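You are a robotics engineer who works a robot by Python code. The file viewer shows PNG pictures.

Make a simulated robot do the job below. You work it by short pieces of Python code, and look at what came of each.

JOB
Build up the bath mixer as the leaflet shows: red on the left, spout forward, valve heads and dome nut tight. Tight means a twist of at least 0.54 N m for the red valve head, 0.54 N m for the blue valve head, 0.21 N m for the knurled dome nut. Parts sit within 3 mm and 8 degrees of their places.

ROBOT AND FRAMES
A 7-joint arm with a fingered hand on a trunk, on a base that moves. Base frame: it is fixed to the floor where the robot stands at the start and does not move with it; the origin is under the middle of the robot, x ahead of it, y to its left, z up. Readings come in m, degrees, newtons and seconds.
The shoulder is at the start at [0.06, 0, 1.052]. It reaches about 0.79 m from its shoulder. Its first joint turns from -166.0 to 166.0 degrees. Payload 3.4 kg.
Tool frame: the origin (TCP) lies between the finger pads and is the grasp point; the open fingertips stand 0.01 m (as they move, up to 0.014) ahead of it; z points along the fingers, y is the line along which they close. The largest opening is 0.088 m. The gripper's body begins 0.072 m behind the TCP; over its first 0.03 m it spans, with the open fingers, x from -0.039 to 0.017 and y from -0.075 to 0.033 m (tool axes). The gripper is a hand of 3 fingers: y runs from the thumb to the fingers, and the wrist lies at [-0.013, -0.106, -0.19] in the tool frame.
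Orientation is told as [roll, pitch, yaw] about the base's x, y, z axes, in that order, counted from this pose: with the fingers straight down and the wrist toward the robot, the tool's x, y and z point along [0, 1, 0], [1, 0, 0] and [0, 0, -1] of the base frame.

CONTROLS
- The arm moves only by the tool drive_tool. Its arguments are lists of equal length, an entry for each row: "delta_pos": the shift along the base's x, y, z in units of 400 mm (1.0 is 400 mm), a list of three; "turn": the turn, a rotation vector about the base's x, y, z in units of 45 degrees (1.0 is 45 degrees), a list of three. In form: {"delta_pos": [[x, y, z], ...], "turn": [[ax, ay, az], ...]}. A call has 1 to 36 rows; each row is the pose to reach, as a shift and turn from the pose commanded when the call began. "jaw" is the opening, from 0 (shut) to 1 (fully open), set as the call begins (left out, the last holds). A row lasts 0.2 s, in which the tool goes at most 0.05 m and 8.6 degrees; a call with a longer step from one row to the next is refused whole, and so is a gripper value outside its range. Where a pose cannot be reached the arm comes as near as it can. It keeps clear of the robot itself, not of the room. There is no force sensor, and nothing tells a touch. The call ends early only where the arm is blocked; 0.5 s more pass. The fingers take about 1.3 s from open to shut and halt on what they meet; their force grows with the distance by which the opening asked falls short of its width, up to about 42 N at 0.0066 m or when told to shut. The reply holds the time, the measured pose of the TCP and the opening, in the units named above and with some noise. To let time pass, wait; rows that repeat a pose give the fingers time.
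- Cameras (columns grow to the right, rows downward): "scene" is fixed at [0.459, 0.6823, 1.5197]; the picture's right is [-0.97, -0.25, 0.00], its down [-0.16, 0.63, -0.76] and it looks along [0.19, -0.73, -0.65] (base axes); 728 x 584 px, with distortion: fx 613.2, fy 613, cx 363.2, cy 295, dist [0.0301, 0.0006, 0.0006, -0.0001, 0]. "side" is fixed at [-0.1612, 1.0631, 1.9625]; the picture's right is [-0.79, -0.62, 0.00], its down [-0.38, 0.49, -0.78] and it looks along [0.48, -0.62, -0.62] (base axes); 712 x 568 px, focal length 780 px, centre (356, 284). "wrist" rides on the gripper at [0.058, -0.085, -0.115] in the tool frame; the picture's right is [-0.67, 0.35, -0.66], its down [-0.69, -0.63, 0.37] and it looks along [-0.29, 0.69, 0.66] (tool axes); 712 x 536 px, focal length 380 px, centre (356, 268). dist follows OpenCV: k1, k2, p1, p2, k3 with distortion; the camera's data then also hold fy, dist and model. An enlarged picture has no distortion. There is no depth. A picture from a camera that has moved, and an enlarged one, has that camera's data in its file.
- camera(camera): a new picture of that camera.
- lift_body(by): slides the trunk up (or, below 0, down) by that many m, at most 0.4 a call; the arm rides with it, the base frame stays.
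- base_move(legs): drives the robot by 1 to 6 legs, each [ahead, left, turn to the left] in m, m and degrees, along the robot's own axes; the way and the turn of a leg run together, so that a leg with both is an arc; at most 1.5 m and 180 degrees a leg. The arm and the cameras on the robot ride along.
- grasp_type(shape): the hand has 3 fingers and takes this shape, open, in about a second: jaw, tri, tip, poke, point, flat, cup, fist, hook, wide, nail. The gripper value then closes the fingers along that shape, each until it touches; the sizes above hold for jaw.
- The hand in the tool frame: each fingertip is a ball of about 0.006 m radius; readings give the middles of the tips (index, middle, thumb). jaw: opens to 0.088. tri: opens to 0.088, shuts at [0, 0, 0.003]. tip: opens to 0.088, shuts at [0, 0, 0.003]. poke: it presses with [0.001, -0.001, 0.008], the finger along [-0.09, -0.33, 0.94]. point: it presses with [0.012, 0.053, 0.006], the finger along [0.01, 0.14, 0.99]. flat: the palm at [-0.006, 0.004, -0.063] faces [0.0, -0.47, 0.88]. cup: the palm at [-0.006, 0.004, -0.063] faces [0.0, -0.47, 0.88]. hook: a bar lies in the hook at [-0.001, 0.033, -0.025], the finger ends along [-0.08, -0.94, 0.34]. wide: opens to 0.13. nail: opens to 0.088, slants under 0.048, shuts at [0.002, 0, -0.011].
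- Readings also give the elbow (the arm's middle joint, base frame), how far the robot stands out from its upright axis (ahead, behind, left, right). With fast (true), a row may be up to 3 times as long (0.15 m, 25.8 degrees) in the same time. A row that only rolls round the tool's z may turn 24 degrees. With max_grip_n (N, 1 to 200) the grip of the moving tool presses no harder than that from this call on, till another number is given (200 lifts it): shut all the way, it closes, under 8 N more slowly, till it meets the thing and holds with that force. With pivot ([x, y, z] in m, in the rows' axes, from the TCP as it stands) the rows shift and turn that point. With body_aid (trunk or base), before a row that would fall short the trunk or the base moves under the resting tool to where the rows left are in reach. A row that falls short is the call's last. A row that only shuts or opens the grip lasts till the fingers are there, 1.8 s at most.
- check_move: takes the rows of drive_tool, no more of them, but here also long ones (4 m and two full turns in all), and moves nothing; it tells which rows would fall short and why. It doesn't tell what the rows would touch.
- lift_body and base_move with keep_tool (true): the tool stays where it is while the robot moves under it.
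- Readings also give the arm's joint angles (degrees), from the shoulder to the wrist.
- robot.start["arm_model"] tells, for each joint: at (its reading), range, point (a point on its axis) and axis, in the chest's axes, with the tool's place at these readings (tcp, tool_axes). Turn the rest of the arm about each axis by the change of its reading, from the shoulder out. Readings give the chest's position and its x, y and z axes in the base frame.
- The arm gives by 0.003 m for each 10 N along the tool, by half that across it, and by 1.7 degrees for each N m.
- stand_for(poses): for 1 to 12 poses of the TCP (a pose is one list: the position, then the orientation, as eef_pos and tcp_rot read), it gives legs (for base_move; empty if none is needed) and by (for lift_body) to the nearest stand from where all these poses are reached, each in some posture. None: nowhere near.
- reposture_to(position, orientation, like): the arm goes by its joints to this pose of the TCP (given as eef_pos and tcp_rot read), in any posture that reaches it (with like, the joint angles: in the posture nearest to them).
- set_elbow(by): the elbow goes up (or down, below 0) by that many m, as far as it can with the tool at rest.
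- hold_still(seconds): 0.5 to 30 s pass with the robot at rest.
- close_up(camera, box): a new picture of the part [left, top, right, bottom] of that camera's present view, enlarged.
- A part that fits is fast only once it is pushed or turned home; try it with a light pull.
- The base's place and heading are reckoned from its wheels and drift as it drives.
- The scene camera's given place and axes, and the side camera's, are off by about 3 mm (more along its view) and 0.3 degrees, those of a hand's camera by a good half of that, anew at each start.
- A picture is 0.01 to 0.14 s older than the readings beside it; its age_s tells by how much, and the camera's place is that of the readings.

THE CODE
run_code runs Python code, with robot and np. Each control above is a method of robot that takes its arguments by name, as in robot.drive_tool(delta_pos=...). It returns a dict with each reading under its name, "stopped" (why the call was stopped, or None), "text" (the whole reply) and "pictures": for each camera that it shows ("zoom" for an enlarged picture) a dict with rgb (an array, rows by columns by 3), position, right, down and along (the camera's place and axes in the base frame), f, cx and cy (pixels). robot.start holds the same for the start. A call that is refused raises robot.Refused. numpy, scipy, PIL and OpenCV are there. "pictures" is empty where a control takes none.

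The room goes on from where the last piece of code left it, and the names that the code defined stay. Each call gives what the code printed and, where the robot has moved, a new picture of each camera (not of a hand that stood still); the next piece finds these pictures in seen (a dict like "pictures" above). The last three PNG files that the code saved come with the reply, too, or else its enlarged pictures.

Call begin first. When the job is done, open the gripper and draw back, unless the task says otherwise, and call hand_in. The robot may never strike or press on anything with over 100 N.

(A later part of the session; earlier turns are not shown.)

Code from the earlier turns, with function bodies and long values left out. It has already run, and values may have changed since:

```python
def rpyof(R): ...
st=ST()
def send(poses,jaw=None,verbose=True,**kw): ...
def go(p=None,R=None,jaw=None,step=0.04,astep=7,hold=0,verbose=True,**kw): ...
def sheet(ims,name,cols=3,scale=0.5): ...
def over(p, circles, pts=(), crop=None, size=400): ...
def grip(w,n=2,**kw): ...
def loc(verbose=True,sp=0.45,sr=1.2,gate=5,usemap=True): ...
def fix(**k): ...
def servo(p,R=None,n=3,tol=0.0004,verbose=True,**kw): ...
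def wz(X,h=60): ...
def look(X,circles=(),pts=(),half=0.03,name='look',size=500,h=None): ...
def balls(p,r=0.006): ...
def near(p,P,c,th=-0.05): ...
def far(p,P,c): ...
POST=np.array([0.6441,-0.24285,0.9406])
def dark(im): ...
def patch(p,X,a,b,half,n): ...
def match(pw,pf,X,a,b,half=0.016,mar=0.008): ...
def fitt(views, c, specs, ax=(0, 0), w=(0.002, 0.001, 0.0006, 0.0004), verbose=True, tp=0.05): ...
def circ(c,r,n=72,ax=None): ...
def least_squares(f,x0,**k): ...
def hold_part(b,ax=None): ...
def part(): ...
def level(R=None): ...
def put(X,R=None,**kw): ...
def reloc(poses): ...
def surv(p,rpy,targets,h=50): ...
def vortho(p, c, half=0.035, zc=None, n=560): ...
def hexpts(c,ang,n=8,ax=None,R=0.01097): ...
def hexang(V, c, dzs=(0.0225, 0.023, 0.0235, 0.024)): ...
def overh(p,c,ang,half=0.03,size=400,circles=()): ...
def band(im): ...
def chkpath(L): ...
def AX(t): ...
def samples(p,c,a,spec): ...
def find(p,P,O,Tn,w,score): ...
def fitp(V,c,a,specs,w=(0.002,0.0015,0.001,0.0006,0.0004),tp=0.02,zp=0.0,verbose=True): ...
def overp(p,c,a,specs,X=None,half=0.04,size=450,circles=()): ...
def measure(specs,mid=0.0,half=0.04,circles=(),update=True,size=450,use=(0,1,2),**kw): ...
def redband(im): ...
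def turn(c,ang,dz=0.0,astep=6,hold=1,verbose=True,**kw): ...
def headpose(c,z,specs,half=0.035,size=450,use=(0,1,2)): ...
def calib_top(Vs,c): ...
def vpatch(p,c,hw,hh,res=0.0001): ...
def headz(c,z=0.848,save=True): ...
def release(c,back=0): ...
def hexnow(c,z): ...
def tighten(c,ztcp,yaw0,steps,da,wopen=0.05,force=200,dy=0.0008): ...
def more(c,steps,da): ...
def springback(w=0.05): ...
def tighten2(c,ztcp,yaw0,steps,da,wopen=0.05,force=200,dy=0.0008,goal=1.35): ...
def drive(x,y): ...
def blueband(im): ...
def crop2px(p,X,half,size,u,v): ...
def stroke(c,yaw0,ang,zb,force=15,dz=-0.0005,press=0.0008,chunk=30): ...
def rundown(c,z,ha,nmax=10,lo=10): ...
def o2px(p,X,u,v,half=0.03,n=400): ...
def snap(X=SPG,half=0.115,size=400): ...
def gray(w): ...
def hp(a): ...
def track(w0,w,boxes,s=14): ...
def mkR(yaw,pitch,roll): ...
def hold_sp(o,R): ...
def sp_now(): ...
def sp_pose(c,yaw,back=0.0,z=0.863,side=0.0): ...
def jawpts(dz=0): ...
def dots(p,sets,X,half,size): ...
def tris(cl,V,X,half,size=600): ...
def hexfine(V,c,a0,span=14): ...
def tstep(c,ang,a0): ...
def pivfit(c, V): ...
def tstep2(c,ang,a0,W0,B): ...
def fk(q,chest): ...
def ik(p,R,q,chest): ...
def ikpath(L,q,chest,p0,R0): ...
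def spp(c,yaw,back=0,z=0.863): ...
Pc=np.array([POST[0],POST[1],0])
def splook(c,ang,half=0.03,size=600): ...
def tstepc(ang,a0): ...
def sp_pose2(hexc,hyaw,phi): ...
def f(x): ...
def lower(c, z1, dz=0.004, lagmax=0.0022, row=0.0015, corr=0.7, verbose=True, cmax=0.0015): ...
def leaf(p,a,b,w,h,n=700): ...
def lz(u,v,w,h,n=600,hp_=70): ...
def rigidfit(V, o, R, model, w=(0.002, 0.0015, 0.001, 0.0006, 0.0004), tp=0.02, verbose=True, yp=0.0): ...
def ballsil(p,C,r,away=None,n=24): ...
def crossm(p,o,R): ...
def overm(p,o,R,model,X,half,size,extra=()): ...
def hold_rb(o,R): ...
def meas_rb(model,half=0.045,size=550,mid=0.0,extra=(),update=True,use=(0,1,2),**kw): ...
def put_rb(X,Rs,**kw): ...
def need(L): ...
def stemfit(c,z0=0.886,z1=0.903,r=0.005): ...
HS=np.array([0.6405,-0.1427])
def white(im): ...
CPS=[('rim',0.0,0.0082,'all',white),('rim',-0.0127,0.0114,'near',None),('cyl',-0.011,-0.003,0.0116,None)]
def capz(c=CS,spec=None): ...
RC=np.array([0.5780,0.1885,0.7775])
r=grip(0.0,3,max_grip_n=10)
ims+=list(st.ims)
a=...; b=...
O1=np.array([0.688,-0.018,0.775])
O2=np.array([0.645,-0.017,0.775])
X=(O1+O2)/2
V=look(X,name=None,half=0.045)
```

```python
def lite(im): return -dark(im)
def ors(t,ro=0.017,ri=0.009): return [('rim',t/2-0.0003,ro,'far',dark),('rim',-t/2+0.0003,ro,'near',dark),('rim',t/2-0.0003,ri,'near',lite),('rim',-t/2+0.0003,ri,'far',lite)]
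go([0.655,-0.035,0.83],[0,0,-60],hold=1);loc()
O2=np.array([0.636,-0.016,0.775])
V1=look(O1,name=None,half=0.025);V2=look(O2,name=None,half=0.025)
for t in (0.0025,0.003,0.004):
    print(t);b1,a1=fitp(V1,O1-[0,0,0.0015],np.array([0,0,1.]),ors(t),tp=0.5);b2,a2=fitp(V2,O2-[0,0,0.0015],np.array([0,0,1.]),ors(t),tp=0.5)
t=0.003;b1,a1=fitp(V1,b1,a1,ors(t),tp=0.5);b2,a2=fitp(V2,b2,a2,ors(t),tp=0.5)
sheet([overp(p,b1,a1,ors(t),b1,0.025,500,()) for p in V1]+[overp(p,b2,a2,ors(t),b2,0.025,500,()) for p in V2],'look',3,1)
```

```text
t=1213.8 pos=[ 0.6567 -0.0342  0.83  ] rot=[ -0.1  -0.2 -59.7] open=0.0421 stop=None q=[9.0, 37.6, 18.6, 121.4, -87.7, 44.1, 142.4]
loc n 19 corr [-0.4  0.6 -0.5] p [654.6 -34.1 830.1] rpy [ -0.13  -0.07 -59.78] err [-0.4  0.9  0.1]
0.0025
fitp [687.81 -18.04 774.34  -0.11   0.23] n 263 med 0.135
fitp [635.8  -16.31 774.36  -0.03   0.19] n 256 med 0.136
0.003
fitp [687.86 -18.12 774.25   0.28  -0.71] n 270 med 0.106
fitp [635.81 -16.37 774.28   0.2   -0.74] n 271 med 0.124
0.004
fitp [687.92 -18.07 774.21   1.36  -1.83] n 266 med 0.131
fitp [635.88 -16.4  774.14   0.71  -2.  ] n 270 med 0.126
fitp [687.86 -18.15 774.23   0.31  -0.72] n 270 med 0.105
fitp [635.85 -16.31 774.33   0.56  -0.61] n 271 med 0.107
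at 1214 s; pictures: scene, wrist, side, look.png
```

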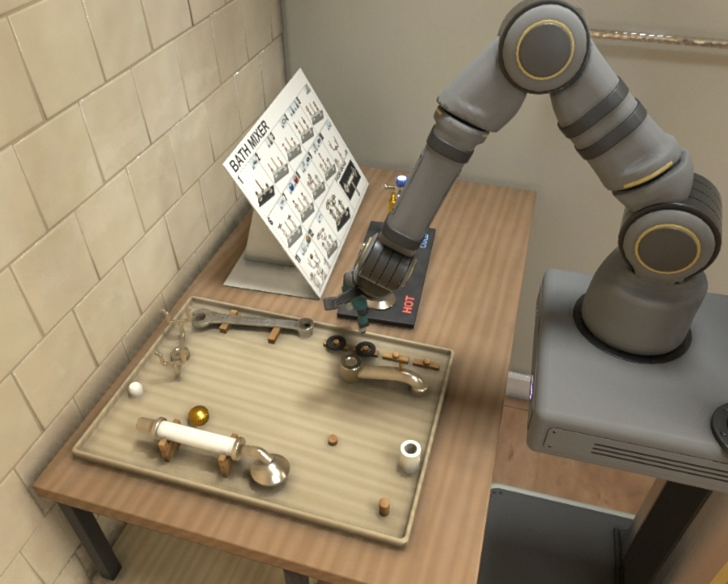

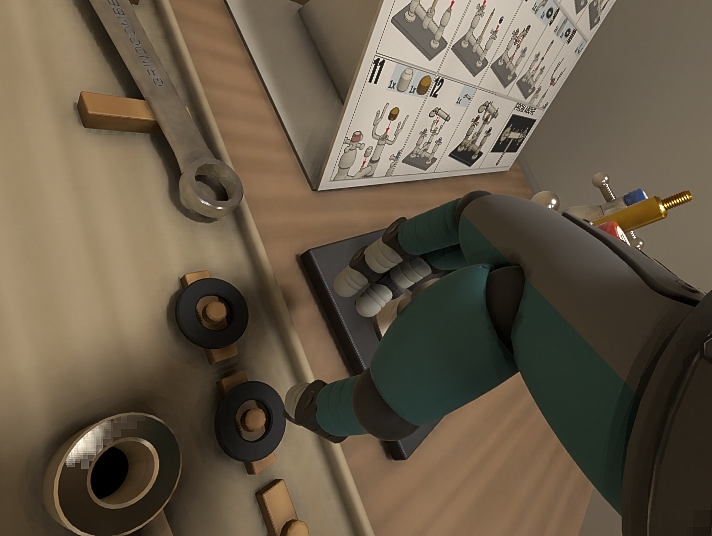

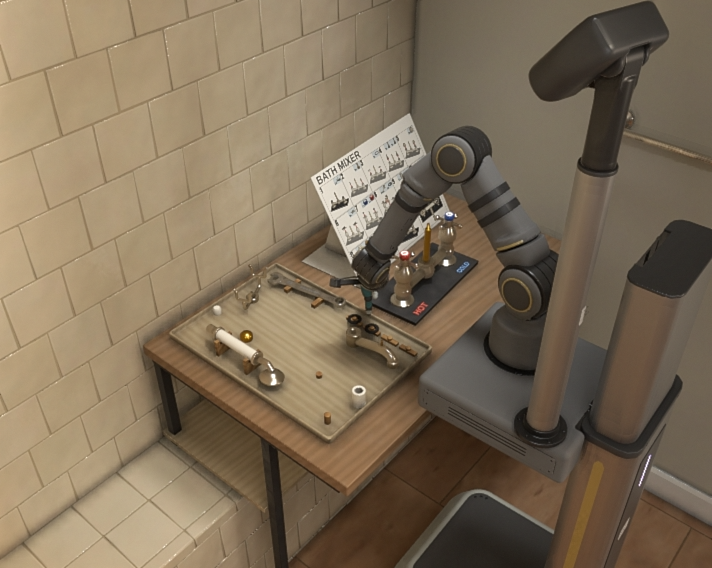

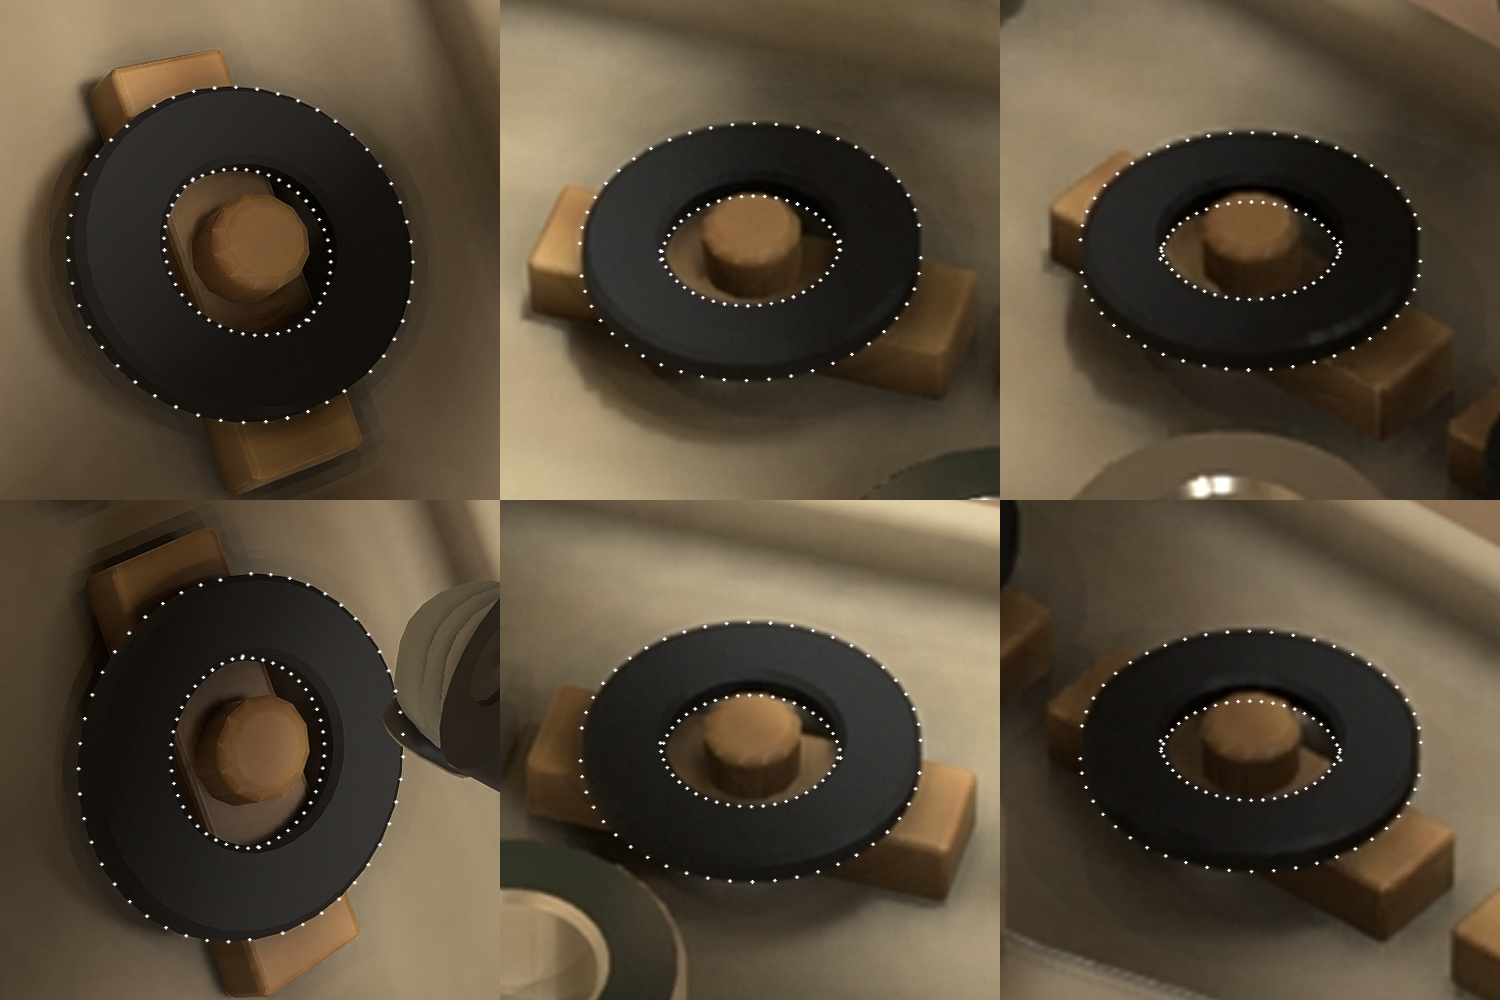

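```python
O1=np.array([0.6879,-0.0181,0.7743]);O2=np.array([0.6358,-0.0163,0.7743]);ORS=ors(0.003)
grip(0.039,3,max_grip_n=4)
servo(O1+[0,0,0.02],[0,0,-88],step=0.015)
servo(O1+[0,0,0.0035],[0,0,-88],step=0.004);print(st.last['fingertips'])
V=look(O1,name=None,half=0.035);ims=[over(p,balls(p),crop=(O1,0.035),size=500) for p in V]
b,a=fitp(V[:1],O1,np.array([0,0,1.]),ORS,tp=1)
sheet(ims,'look',3,1)
```

```text
servo 2 [687.6 -18.2 795.6] [  0.22   0.11 -88.04] open 0.0387 q [5.0, 55.2, 20.6, 96.3, -67.0, 60.8, 146.8]
servo 2 [688.8 -16.8 778.8] [ -0.06  -0.21 -88.  ] open 0.0381 q [3.9, 58.3, 19.4, 94.1, -67.7, 60.2, 147.5]
[[0.0067, 0.026, 0.0035], [-0.0083, 0.0239, 0.0032], [0.0003, -0.0254, 0.003]]
fitp [688.15 -19.11 774.19   0.03  -0.01] n 85 med 0.142
at 1220 s; pictures: scene, wrist, side, look.png
```

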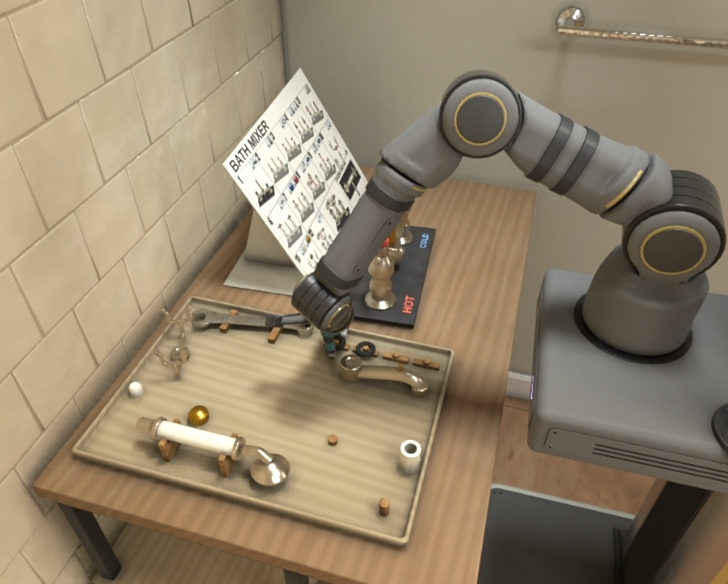

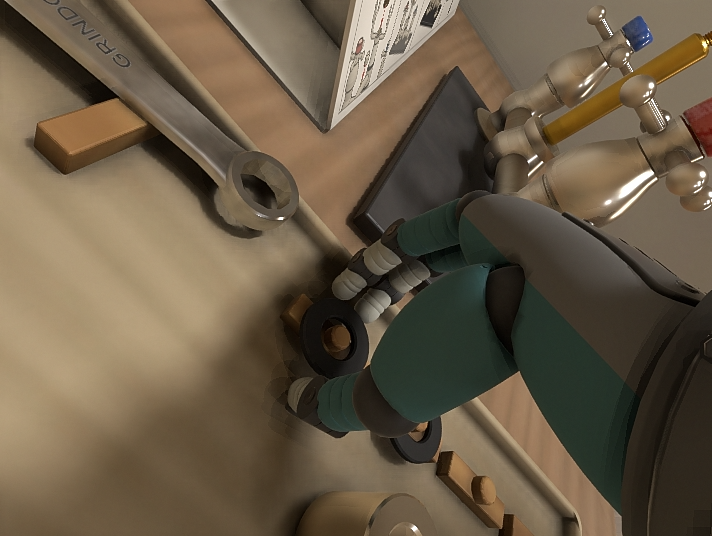

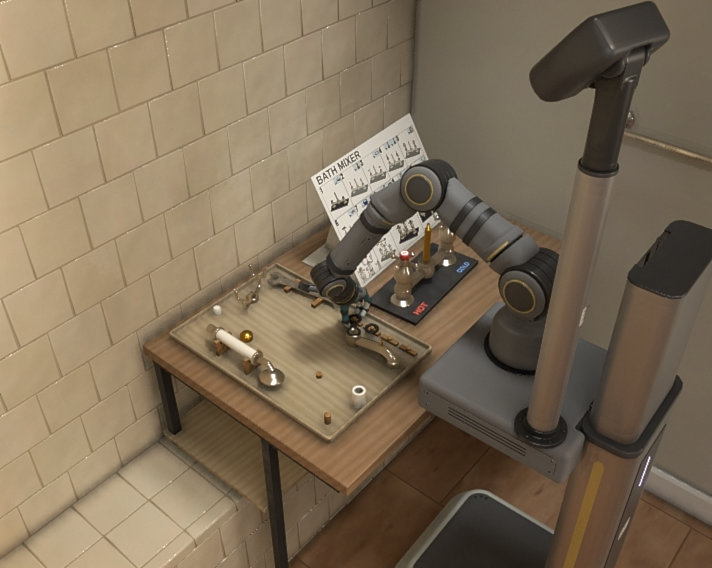

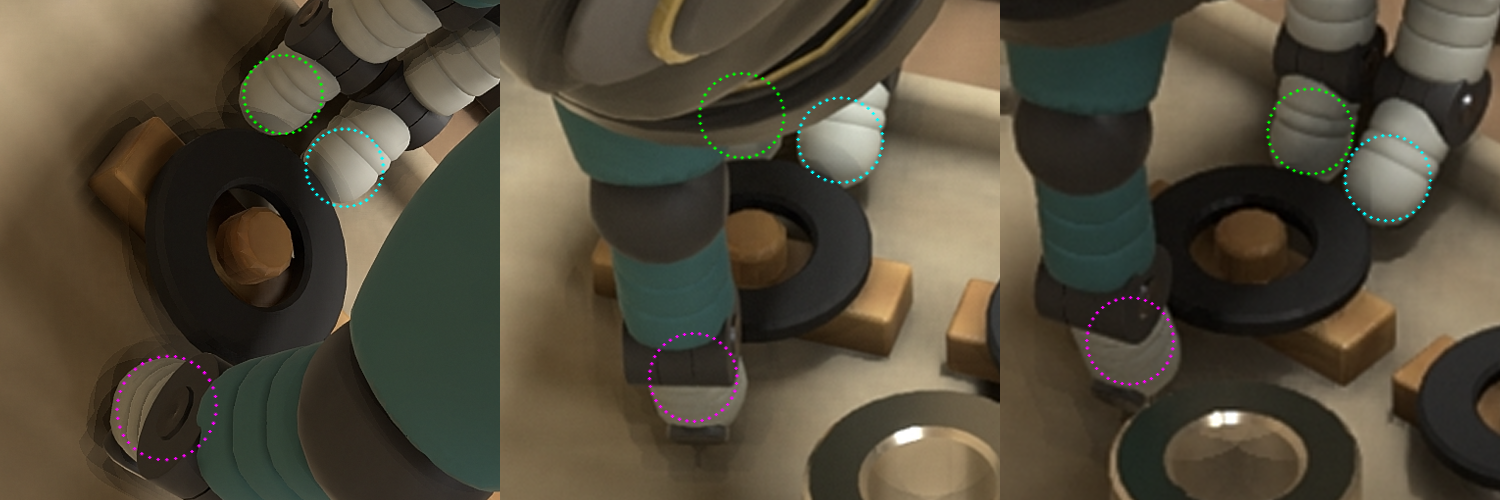

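```python
go(st.p+[-0.0005,-0.002,-0.0004],hold=2);loc()
b,a=fitp([wz(O1,60)],O1,np.array([0,0,1.]),ORS,tp=1);print('ring in tool',np.round(st.mR.T@(b-st.mp)*1e3,1))
r=grip(0.026,1,max_grip_n=3);print(r['opening'],r['fingertips'])
r=send([(st.p,st.R)]*4,verbose=False);print(r['opening'],r['fingertips'])
loc();hold_part(b)
b,a=measure(ORS,half=0.035,size=500,w=(0.003,0.002,0.001,0.0006,0.0004))
```

```text
t=1221.0 pos=[ 0.6888 -0.018   0.7776] rot=[ -0.1  -0.3 -87.9] open=0.0377 stop=None q=[4.0, 58.1, 19.3, 94.5, -67.8, 60.0, 147.6]
loc n 2 corr [0. 0. 0.] p [687.3 -18.1 778.6] rpy [ -0.05  -0.24 -87.91] err [-1.   0.7  0.2]
fitp [686.88 -20.32 772.64   0.02  -0.  ] n 75 med 0.198
ring in tool [-0.5  2.2  5.9]
0.03 [[0.0072, 0.0193, 0.0028], [-0.0068, 0.0186, 0.0028], [0.0001, -0.0236, 0.0017]]
0.0299 [[0.0072, 0.0193, 0.0028], [-0.0068, 0.0186, 0.0028], [0.0001, -0.0236, 0.0017]]
loc n 2 corr [0. 0. 0.] p [687.8 -21.7 778.5] rpy [ -0.05  -0.2  -87.81] err [-0.5 -2.8  0.1]
fitp [688.57 -19.57 774.68  -0.6   -0.45] n 156 med 0.098
at 1223 s; pictures: scene, wrist, side, look.png
```

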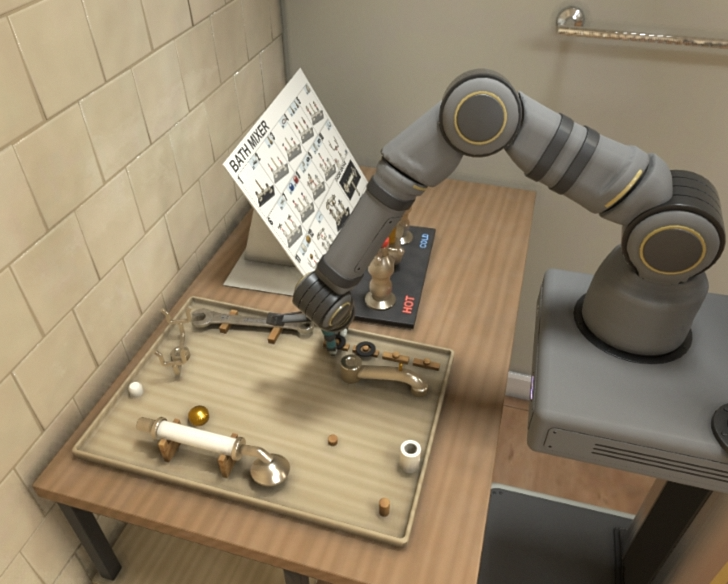

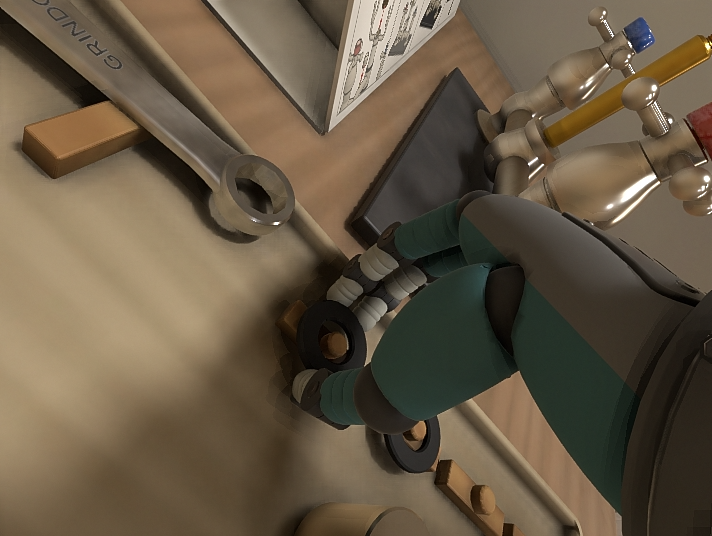

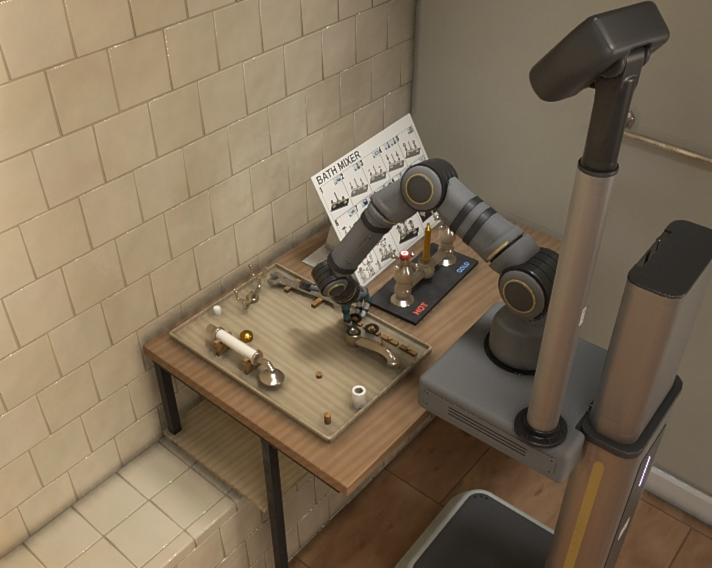

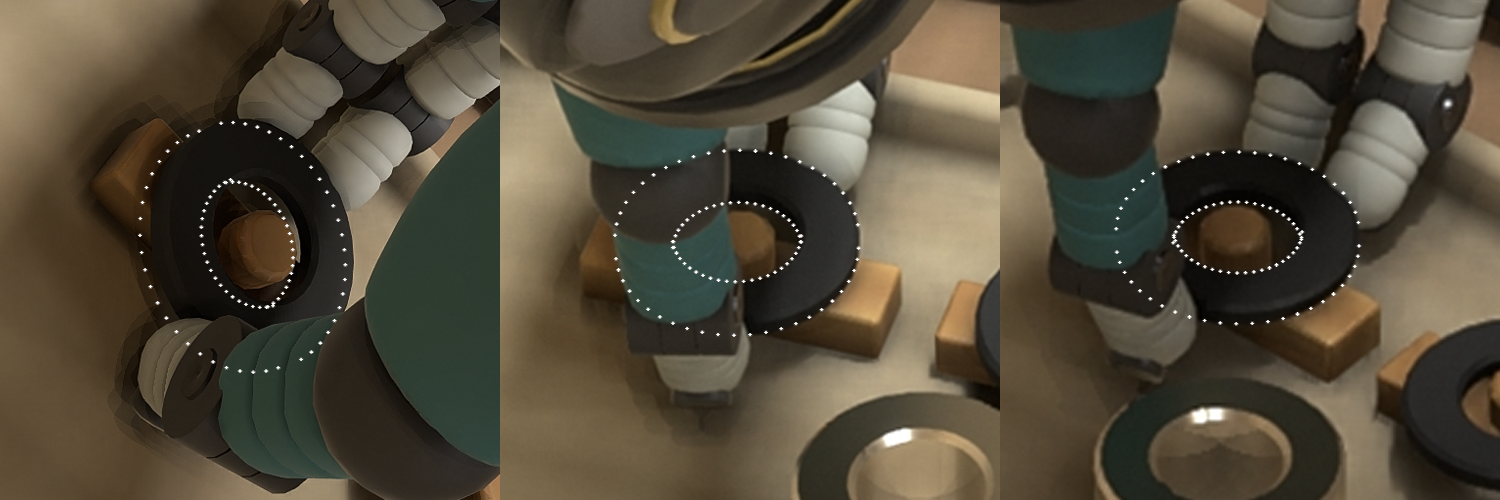

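```python
go(st.p+[0,0,0.015],step=0.003,hold=1);loc()
b,a=measure(ORS,half=0.035,size=450,w=(0.003,0.002,0.001,0.0006,0.0004));ims=list(st.ims)
assert b[2]>0.785 and a[2]>0.99
Pc=np.array([POST[0],POST[1],0])
need([([0.68,-0.02,0.975],[0,0,-40]),([0.644,-0.243,0.975],[0,0,0]),([0.644,-0.243,0.88],[0,0,0])])
go([0.688,-0.02,0.83],step=0.015,verbose=False)
go([0.68,-0.02,0.975],[0,0,-40],step=0.025,verbose=False);go([0.644,-0.243,0.975],[0,0,0],step=0.025)
put([POST[0],POST[1],0.948],level(),step=0.008)
b,a=measure(ORS,half=0.035,size=450,w=(0.003,0.002,0.001,0.0006,0.0004),circles=[(Pc+[0,0,0.9406],0.003),(Pc+[0,0,0.925],0.008)])
sheet(ims+st.ims,'look',3,1)
```

```text
t=1224.2 pos=[ 0.689  -0.0215  0.7892] rot=[  0.    0.5 -87.8] open=0.029 stop=None q=[4.9, 55.9, 19.7, 96.0, -66.9, 59.5, 146.4]
loc n 0 corr [0. 0. 0.] p [687.8 -21.2 788.6] rpy [  0.01   0.57 -87.82] err [-0.4 -2.4 -4.8]
fitp [687.76 -19.69 784.49  -4.07  -1.93] n 175 med 0.092
Traceback (most recent call last):
  File "code175", line 3, in <module>
    assert b[2]>0.785 and a[2]>0.99
           ^^^^^^^^^^^^^^^^^^^^^^^^
AssertionError
at 1224 s; pictures: scene, wrist, side, look.png
```

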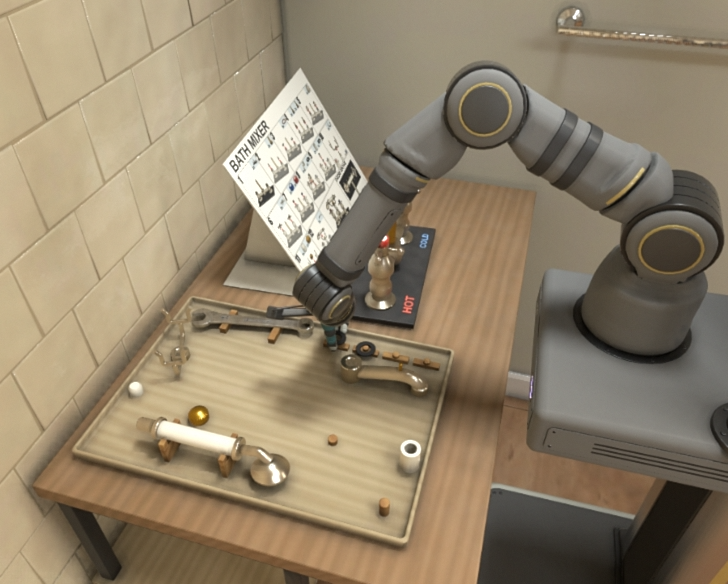

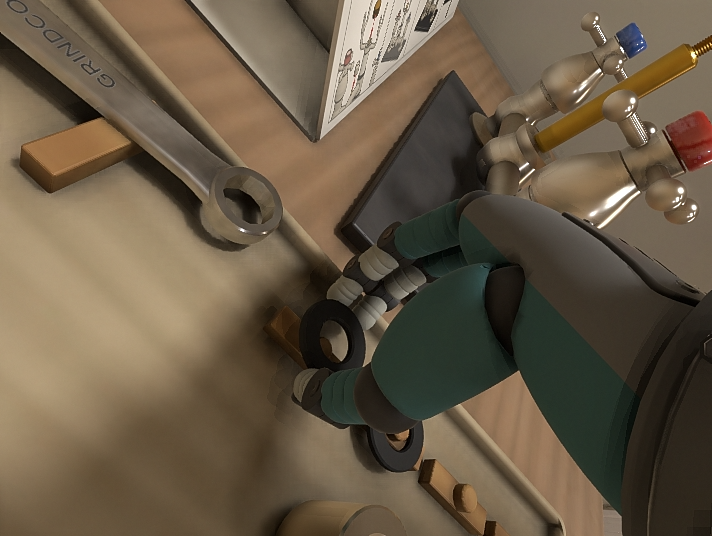

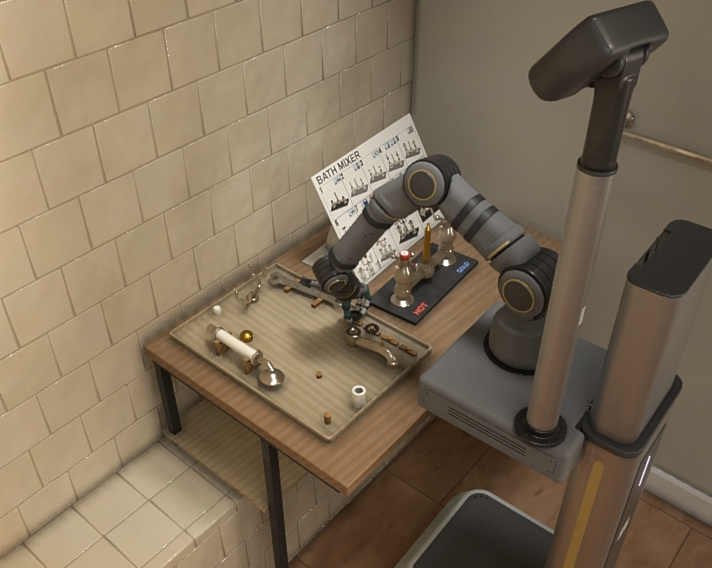

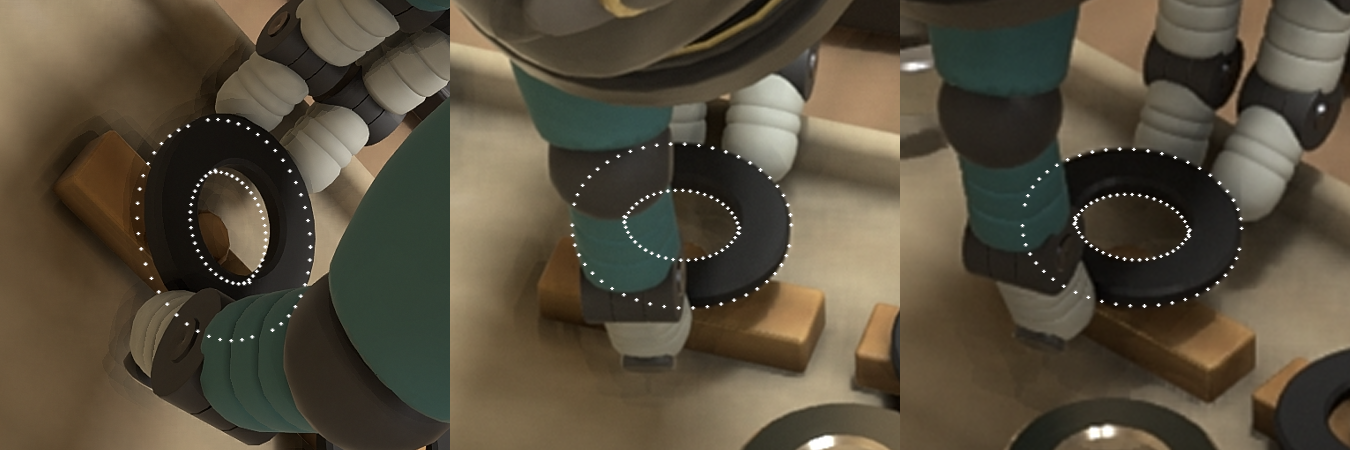

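```python
import inspect
print(ORS, POST, st.p, st.mp, rpyof(st.R))
ims=look(part()[0],half=0.05,name='a.png')
```

```text
[('rim', 0.0012000000000000001, 0.017, 'far', <function dark at 0x7f1aaba80f40>), ('rim', -0.0012000000000000001, 0.017, 'near', <function dark at 0x7f1aaba80f40>), ('rim', 0.0012000000000000001, 0.009, 'near', <function lite at 0x7f1aabab6a20>), ('rim', -0.0012000000000000001, 0.009, 'far', <function lite at 0x7f1aabab6a20>)] [ 0.6441 -0.2429  0.9406] [ 0.6883 -0.0188  0.7934] [ 0.6878 -0.0212  0.7886] [ -0.0557  -0.2075 -87.9959]
at 1224 s; pictures: a.png.png
```

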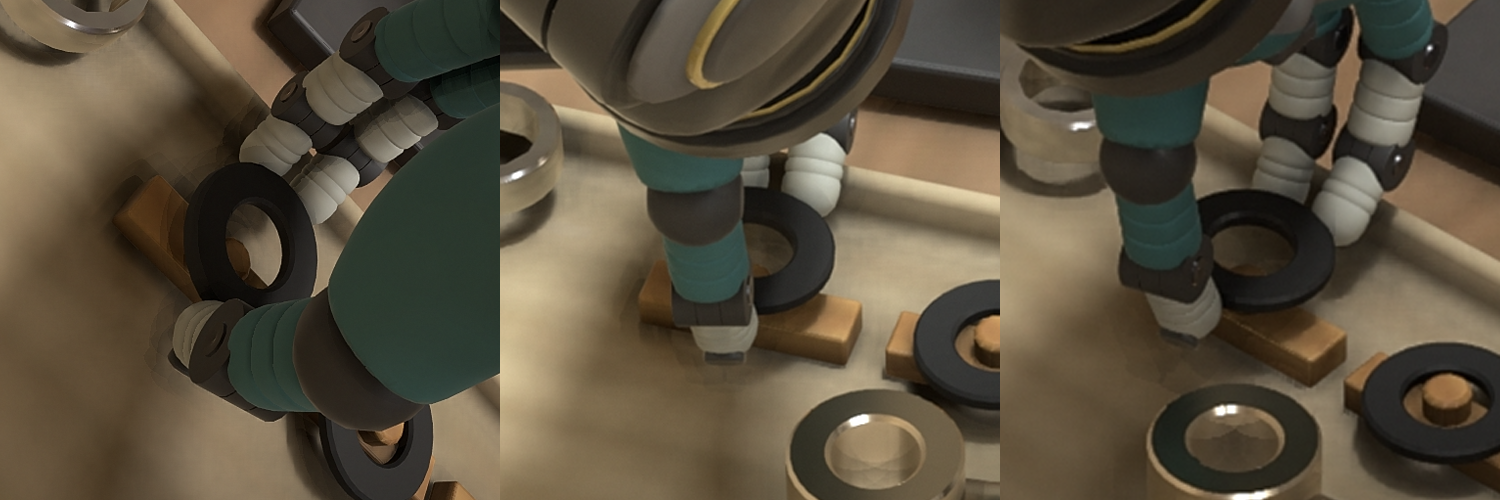

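```python
Pc=np.array([POST[0],POST[1],0])
L=[([0.688,-0.02,0.83],[0,0,-88]),([0.68,-0.02,0.975],[0,0,-40]),([0.644,-0.243,0.975],[0,0,0])]
need(L)
go(*L[0],step=0.012)
go(*L[1],step=0.025)
go(*L[2],step=0.03,hold=1)
fix()
b,a=measure(ORS,circles=[(POST,0.004)])
print(b,a,st.last['joints'] if 'joints' in st.last else st.last.keys())
```

```text
t=1225.5 pos=[ 0.6881 -0.0229  0.8254] rot=[  0.    0.5 -87.8] open=0.0288 stop=None q=[7.4, 49.9, 22.4, 99.1, -65.1, 61.9, 143.5]
t=1227.3 pos=[ 0.6821 -0.0219  0.9718] rot=[  0.1   0.4 -40. ] open=0.0284 stop=None q=[24.6, 12.9, 32.4, 122.7, -63.8, 36.0, 95.8]
t=1230.1 pos=[ 0.6445 -0.245   0.9706] rot=[ 0.1  0.9 -0.1] open=0.0293 stop=None q=[98.4, 41.1, 68.6, 110.1, -30.0, 26.1, -21.4]
loc n 193 corr [ 0.3 -0.3  0.3] p [ 643.3 -245.3  970.1] rpy [ 0.13  0.9  -0.12] err [-0.7 -2.3 -4.9]
fitp [ 642.94 -244.99  966.62    2.14   -2.19] n 274 med 0.131
[ 0.6429 -0.245   0.9666] [ 0.0374 -0.0382  0.9986] dict_keys(['stopped', 'text', 'time_s', 'eef_pos', 'tcp_rot', 'opening', 'shape', 'fingertips', 'joint angles', 'elbow', "joints allow a turn about the tool's z of", 'trunk travel left (down, up)', 'robot x, y, heading', 'stands out', 'chest position', 'chest axes', 'pictures'])
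at 1230 s; pictures: scene, wrist, side, look.png
```

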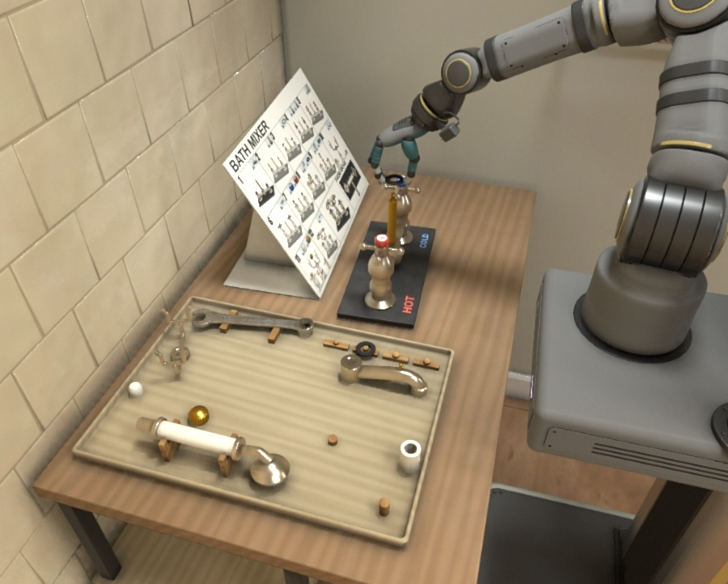

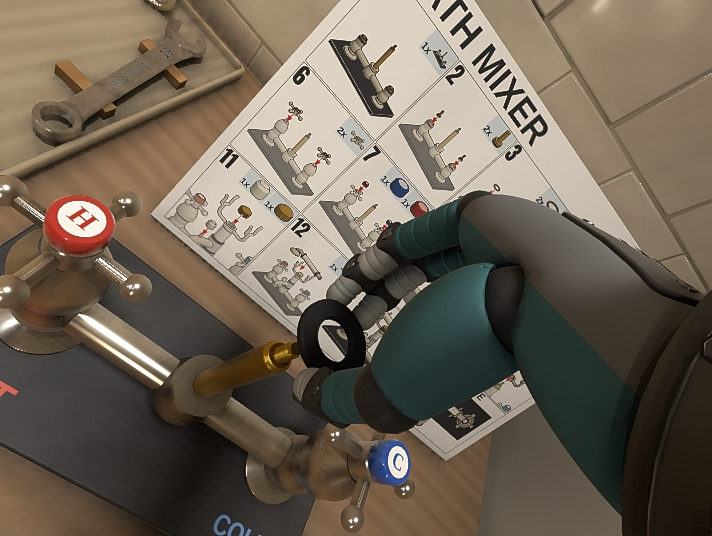

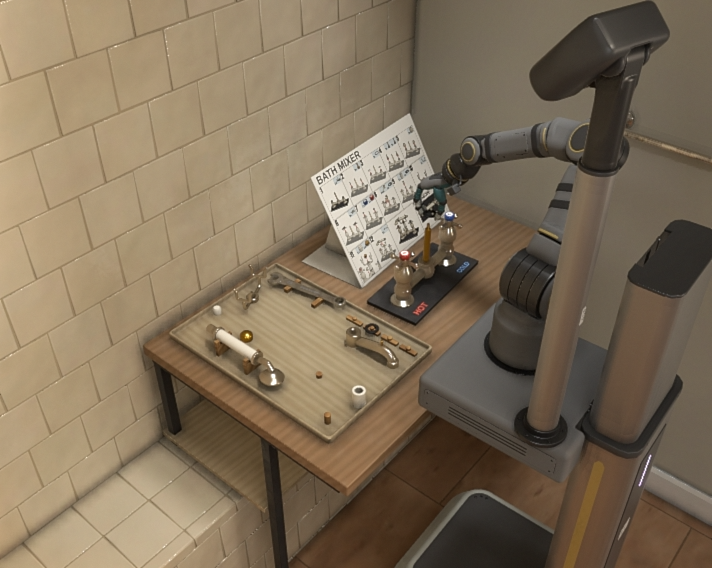

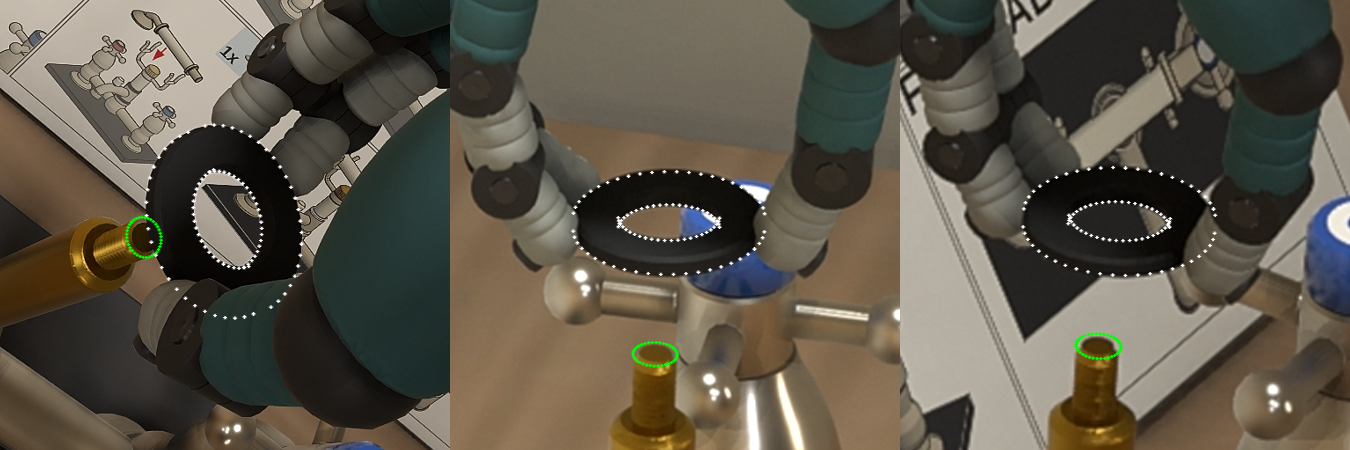

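```python
put(Pc+[0,0,0.949],level())
b,a=measure(ORS,circles=[(POST,0.004)])
put(Pc+[0,0,0.946],level())
b,a=measure(ORS,circles=[(POST,0.004)])
ok=lower(Pc,0.932,dz=0.007)
b,a=measure(ORS,circles=[(Pc+[0,0,0.925],0.008)])
print(b-Pc,a)
```

```text
servo 2 [ 644.2 -242.6  952.7] [-2.44 -1.34 -0.14] open 0.0292 q [97.1, 39.9, 65.3, 114.1, -32.3, 18.2, -20.4]
fitp [ 643.96 -242.15  948.99   -0.6     0.58] n 275 med 0.103
servo 1 [ 644.2 -243.2  949.7] [-1.83 -0.73 -0.09] open 0.0292 q [96.4, 40.4, 64.8, 113.5, -32.3, 18.9, -20.5]
fitp [ 643.9  -242.67  946.05    0.06   -0.09] n 275 med 0.117
z cmd 939.0 err [-0.4 -1.   0.2] 0.0292
z cmd 932.0 err [ 0.   0.4 -0.2] 0.0294
z cmd 932.0 err [ 0.   0.6 -0. ] 0.0273
fitp [ 644.08 -242.76  931.7    -1.01    0.6 ] n 244 med 0.106
[-0.      0.0001  0.9317] [-0.0176  0.0105  0.9998]
at 1237 s; pictures: scene, wrist, side, look.png
```

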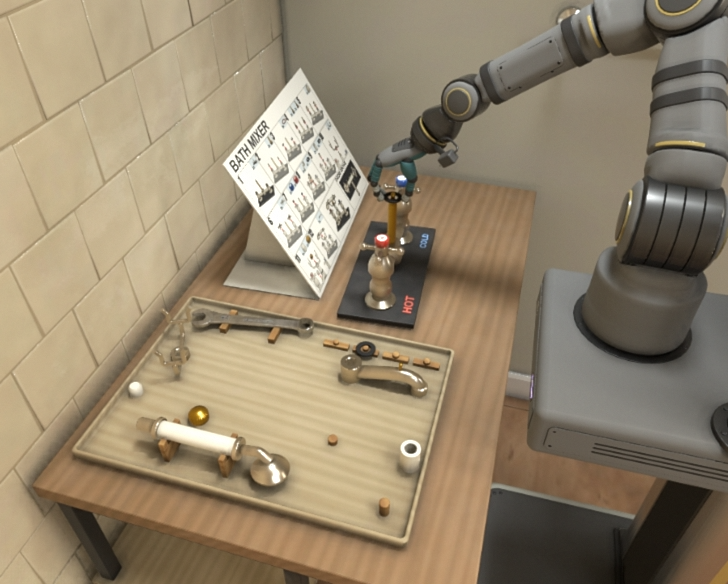

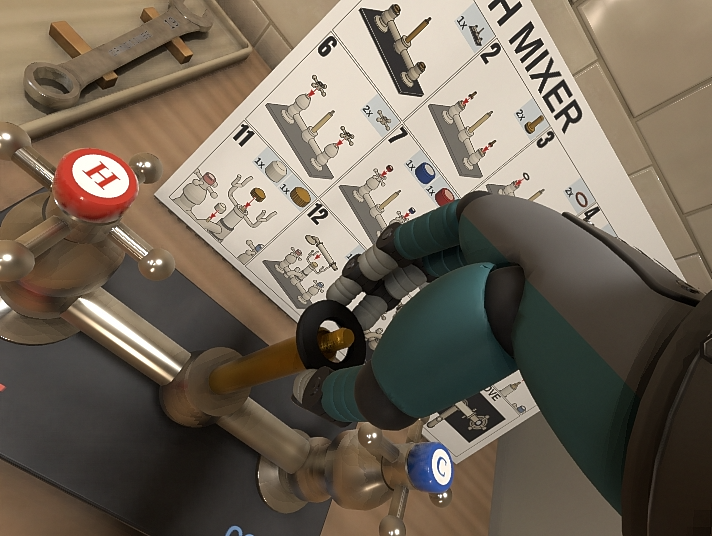

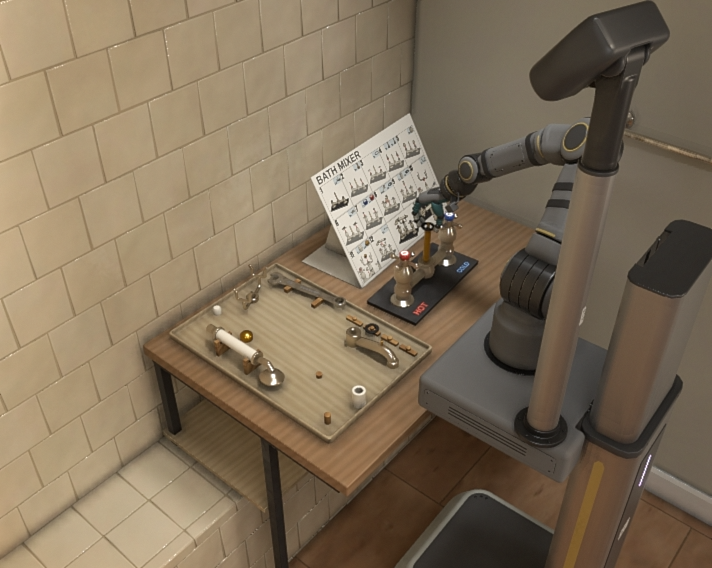

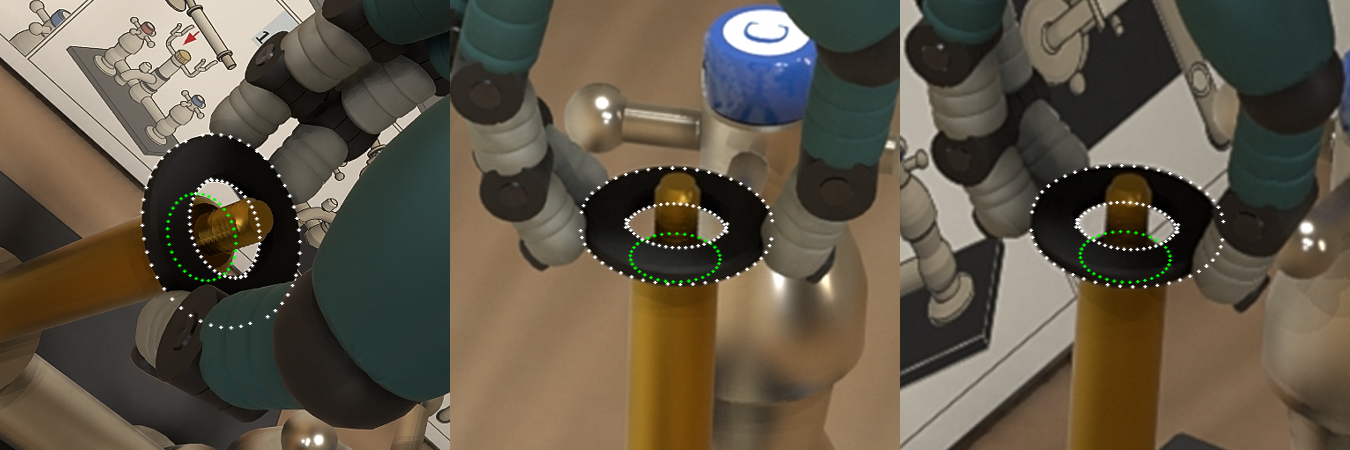

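```python
ok=lower(Pc,0.917,dz=0.004,cmax=0.001)
b,a=measure(ORS)
print(ok,b-Pc,a,st.hb)
```

```text
z cmd 927.7 err [ 0.2 -0.2  0.6] 0.0273
z cmd 923.7 err [-0.9 -0.2  0.4] 0.0288
z cmd 919.7 err [0.1 0.2 0.6] 0.029
z cmd 917.0 err [0.3 0.3 1.1] 0.029
fitp [ 644.32 -242.27  918.59    0.2     0.57] n 234 med 0.14
True [0.0002 0.0006 0.9186] [0.0035 0.0099 0.9999] [ 0.0004 -0.0005  0.0035]
at 1240 s; pictures: scene, wrist, side, look.png
```

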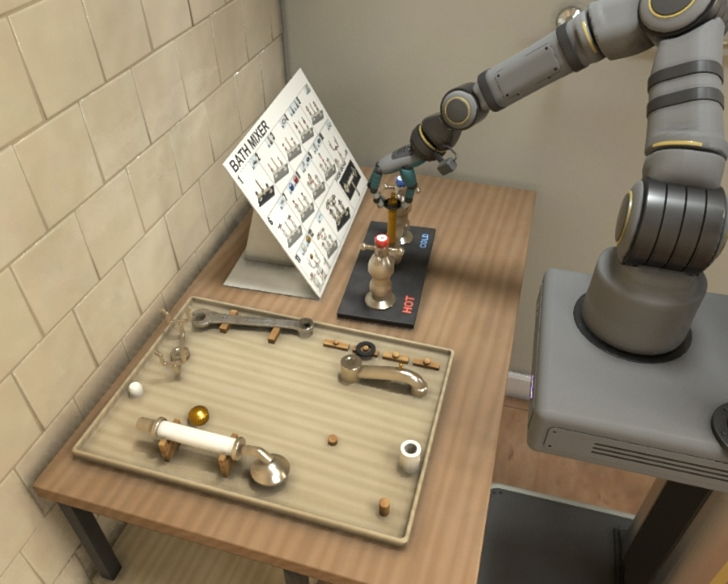

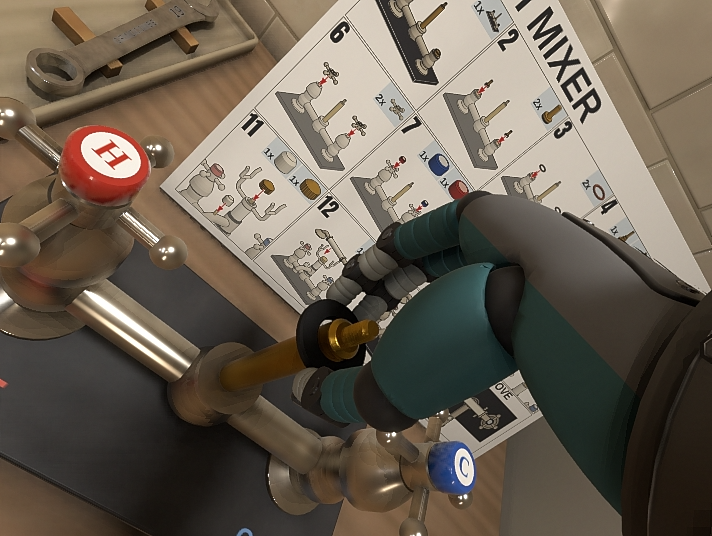

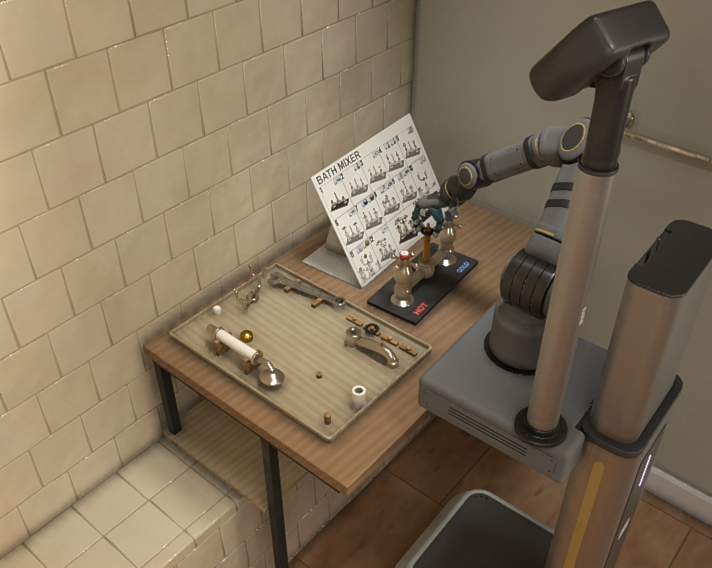

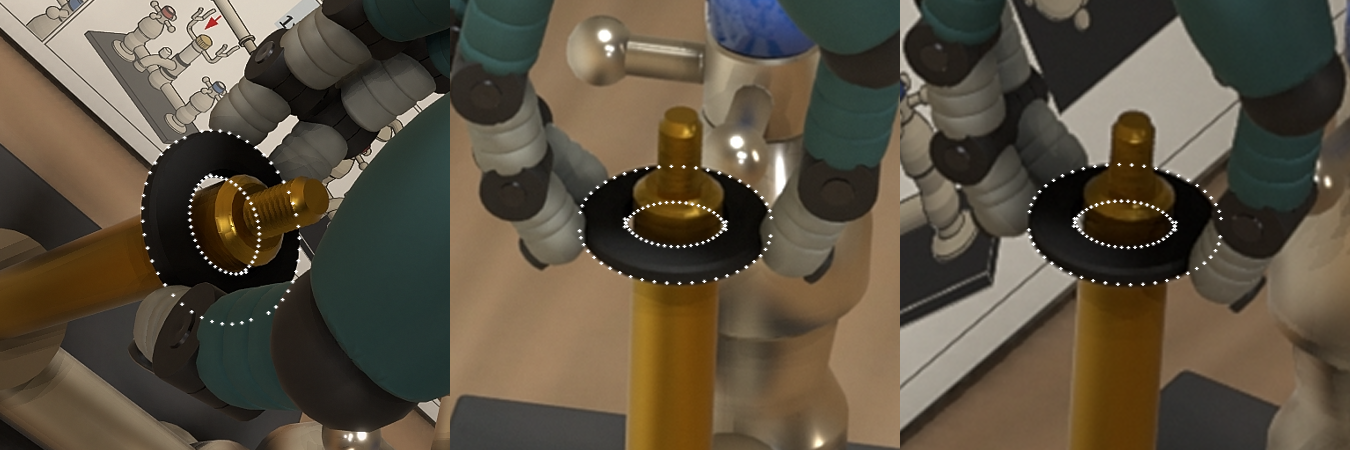

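```python
ok=lower(Pc,0.890,dz=0.007,cmax=0.001)
b,a=measure(ORS)
print(ok,b-Pc,a,st.hb,st.mp)
```

```text
z cmd 910.4 err [0.  0.4 1.3] 0.029
z cmd 903.4 err [-0.2 -0.4  0.2] 0.029
z cmd 896.4 err [-0.4 -0.3  0.2] 0.029
z cmd 890.0 err [0.2 0.6 0.3] 0.029
fitp [ 644.41 -242.41  889.95   -0.19    0.73] n 194 med 0.131
True [0.0003 0.0004 0.89  ] [-0.0033  0.0127  0.9999] [ 0.0003 -0.0003  0.0038] [ 0.6447 -0.2426  0.8938]
at 1245 s; pictures: scene, wrist, side, look.png
```

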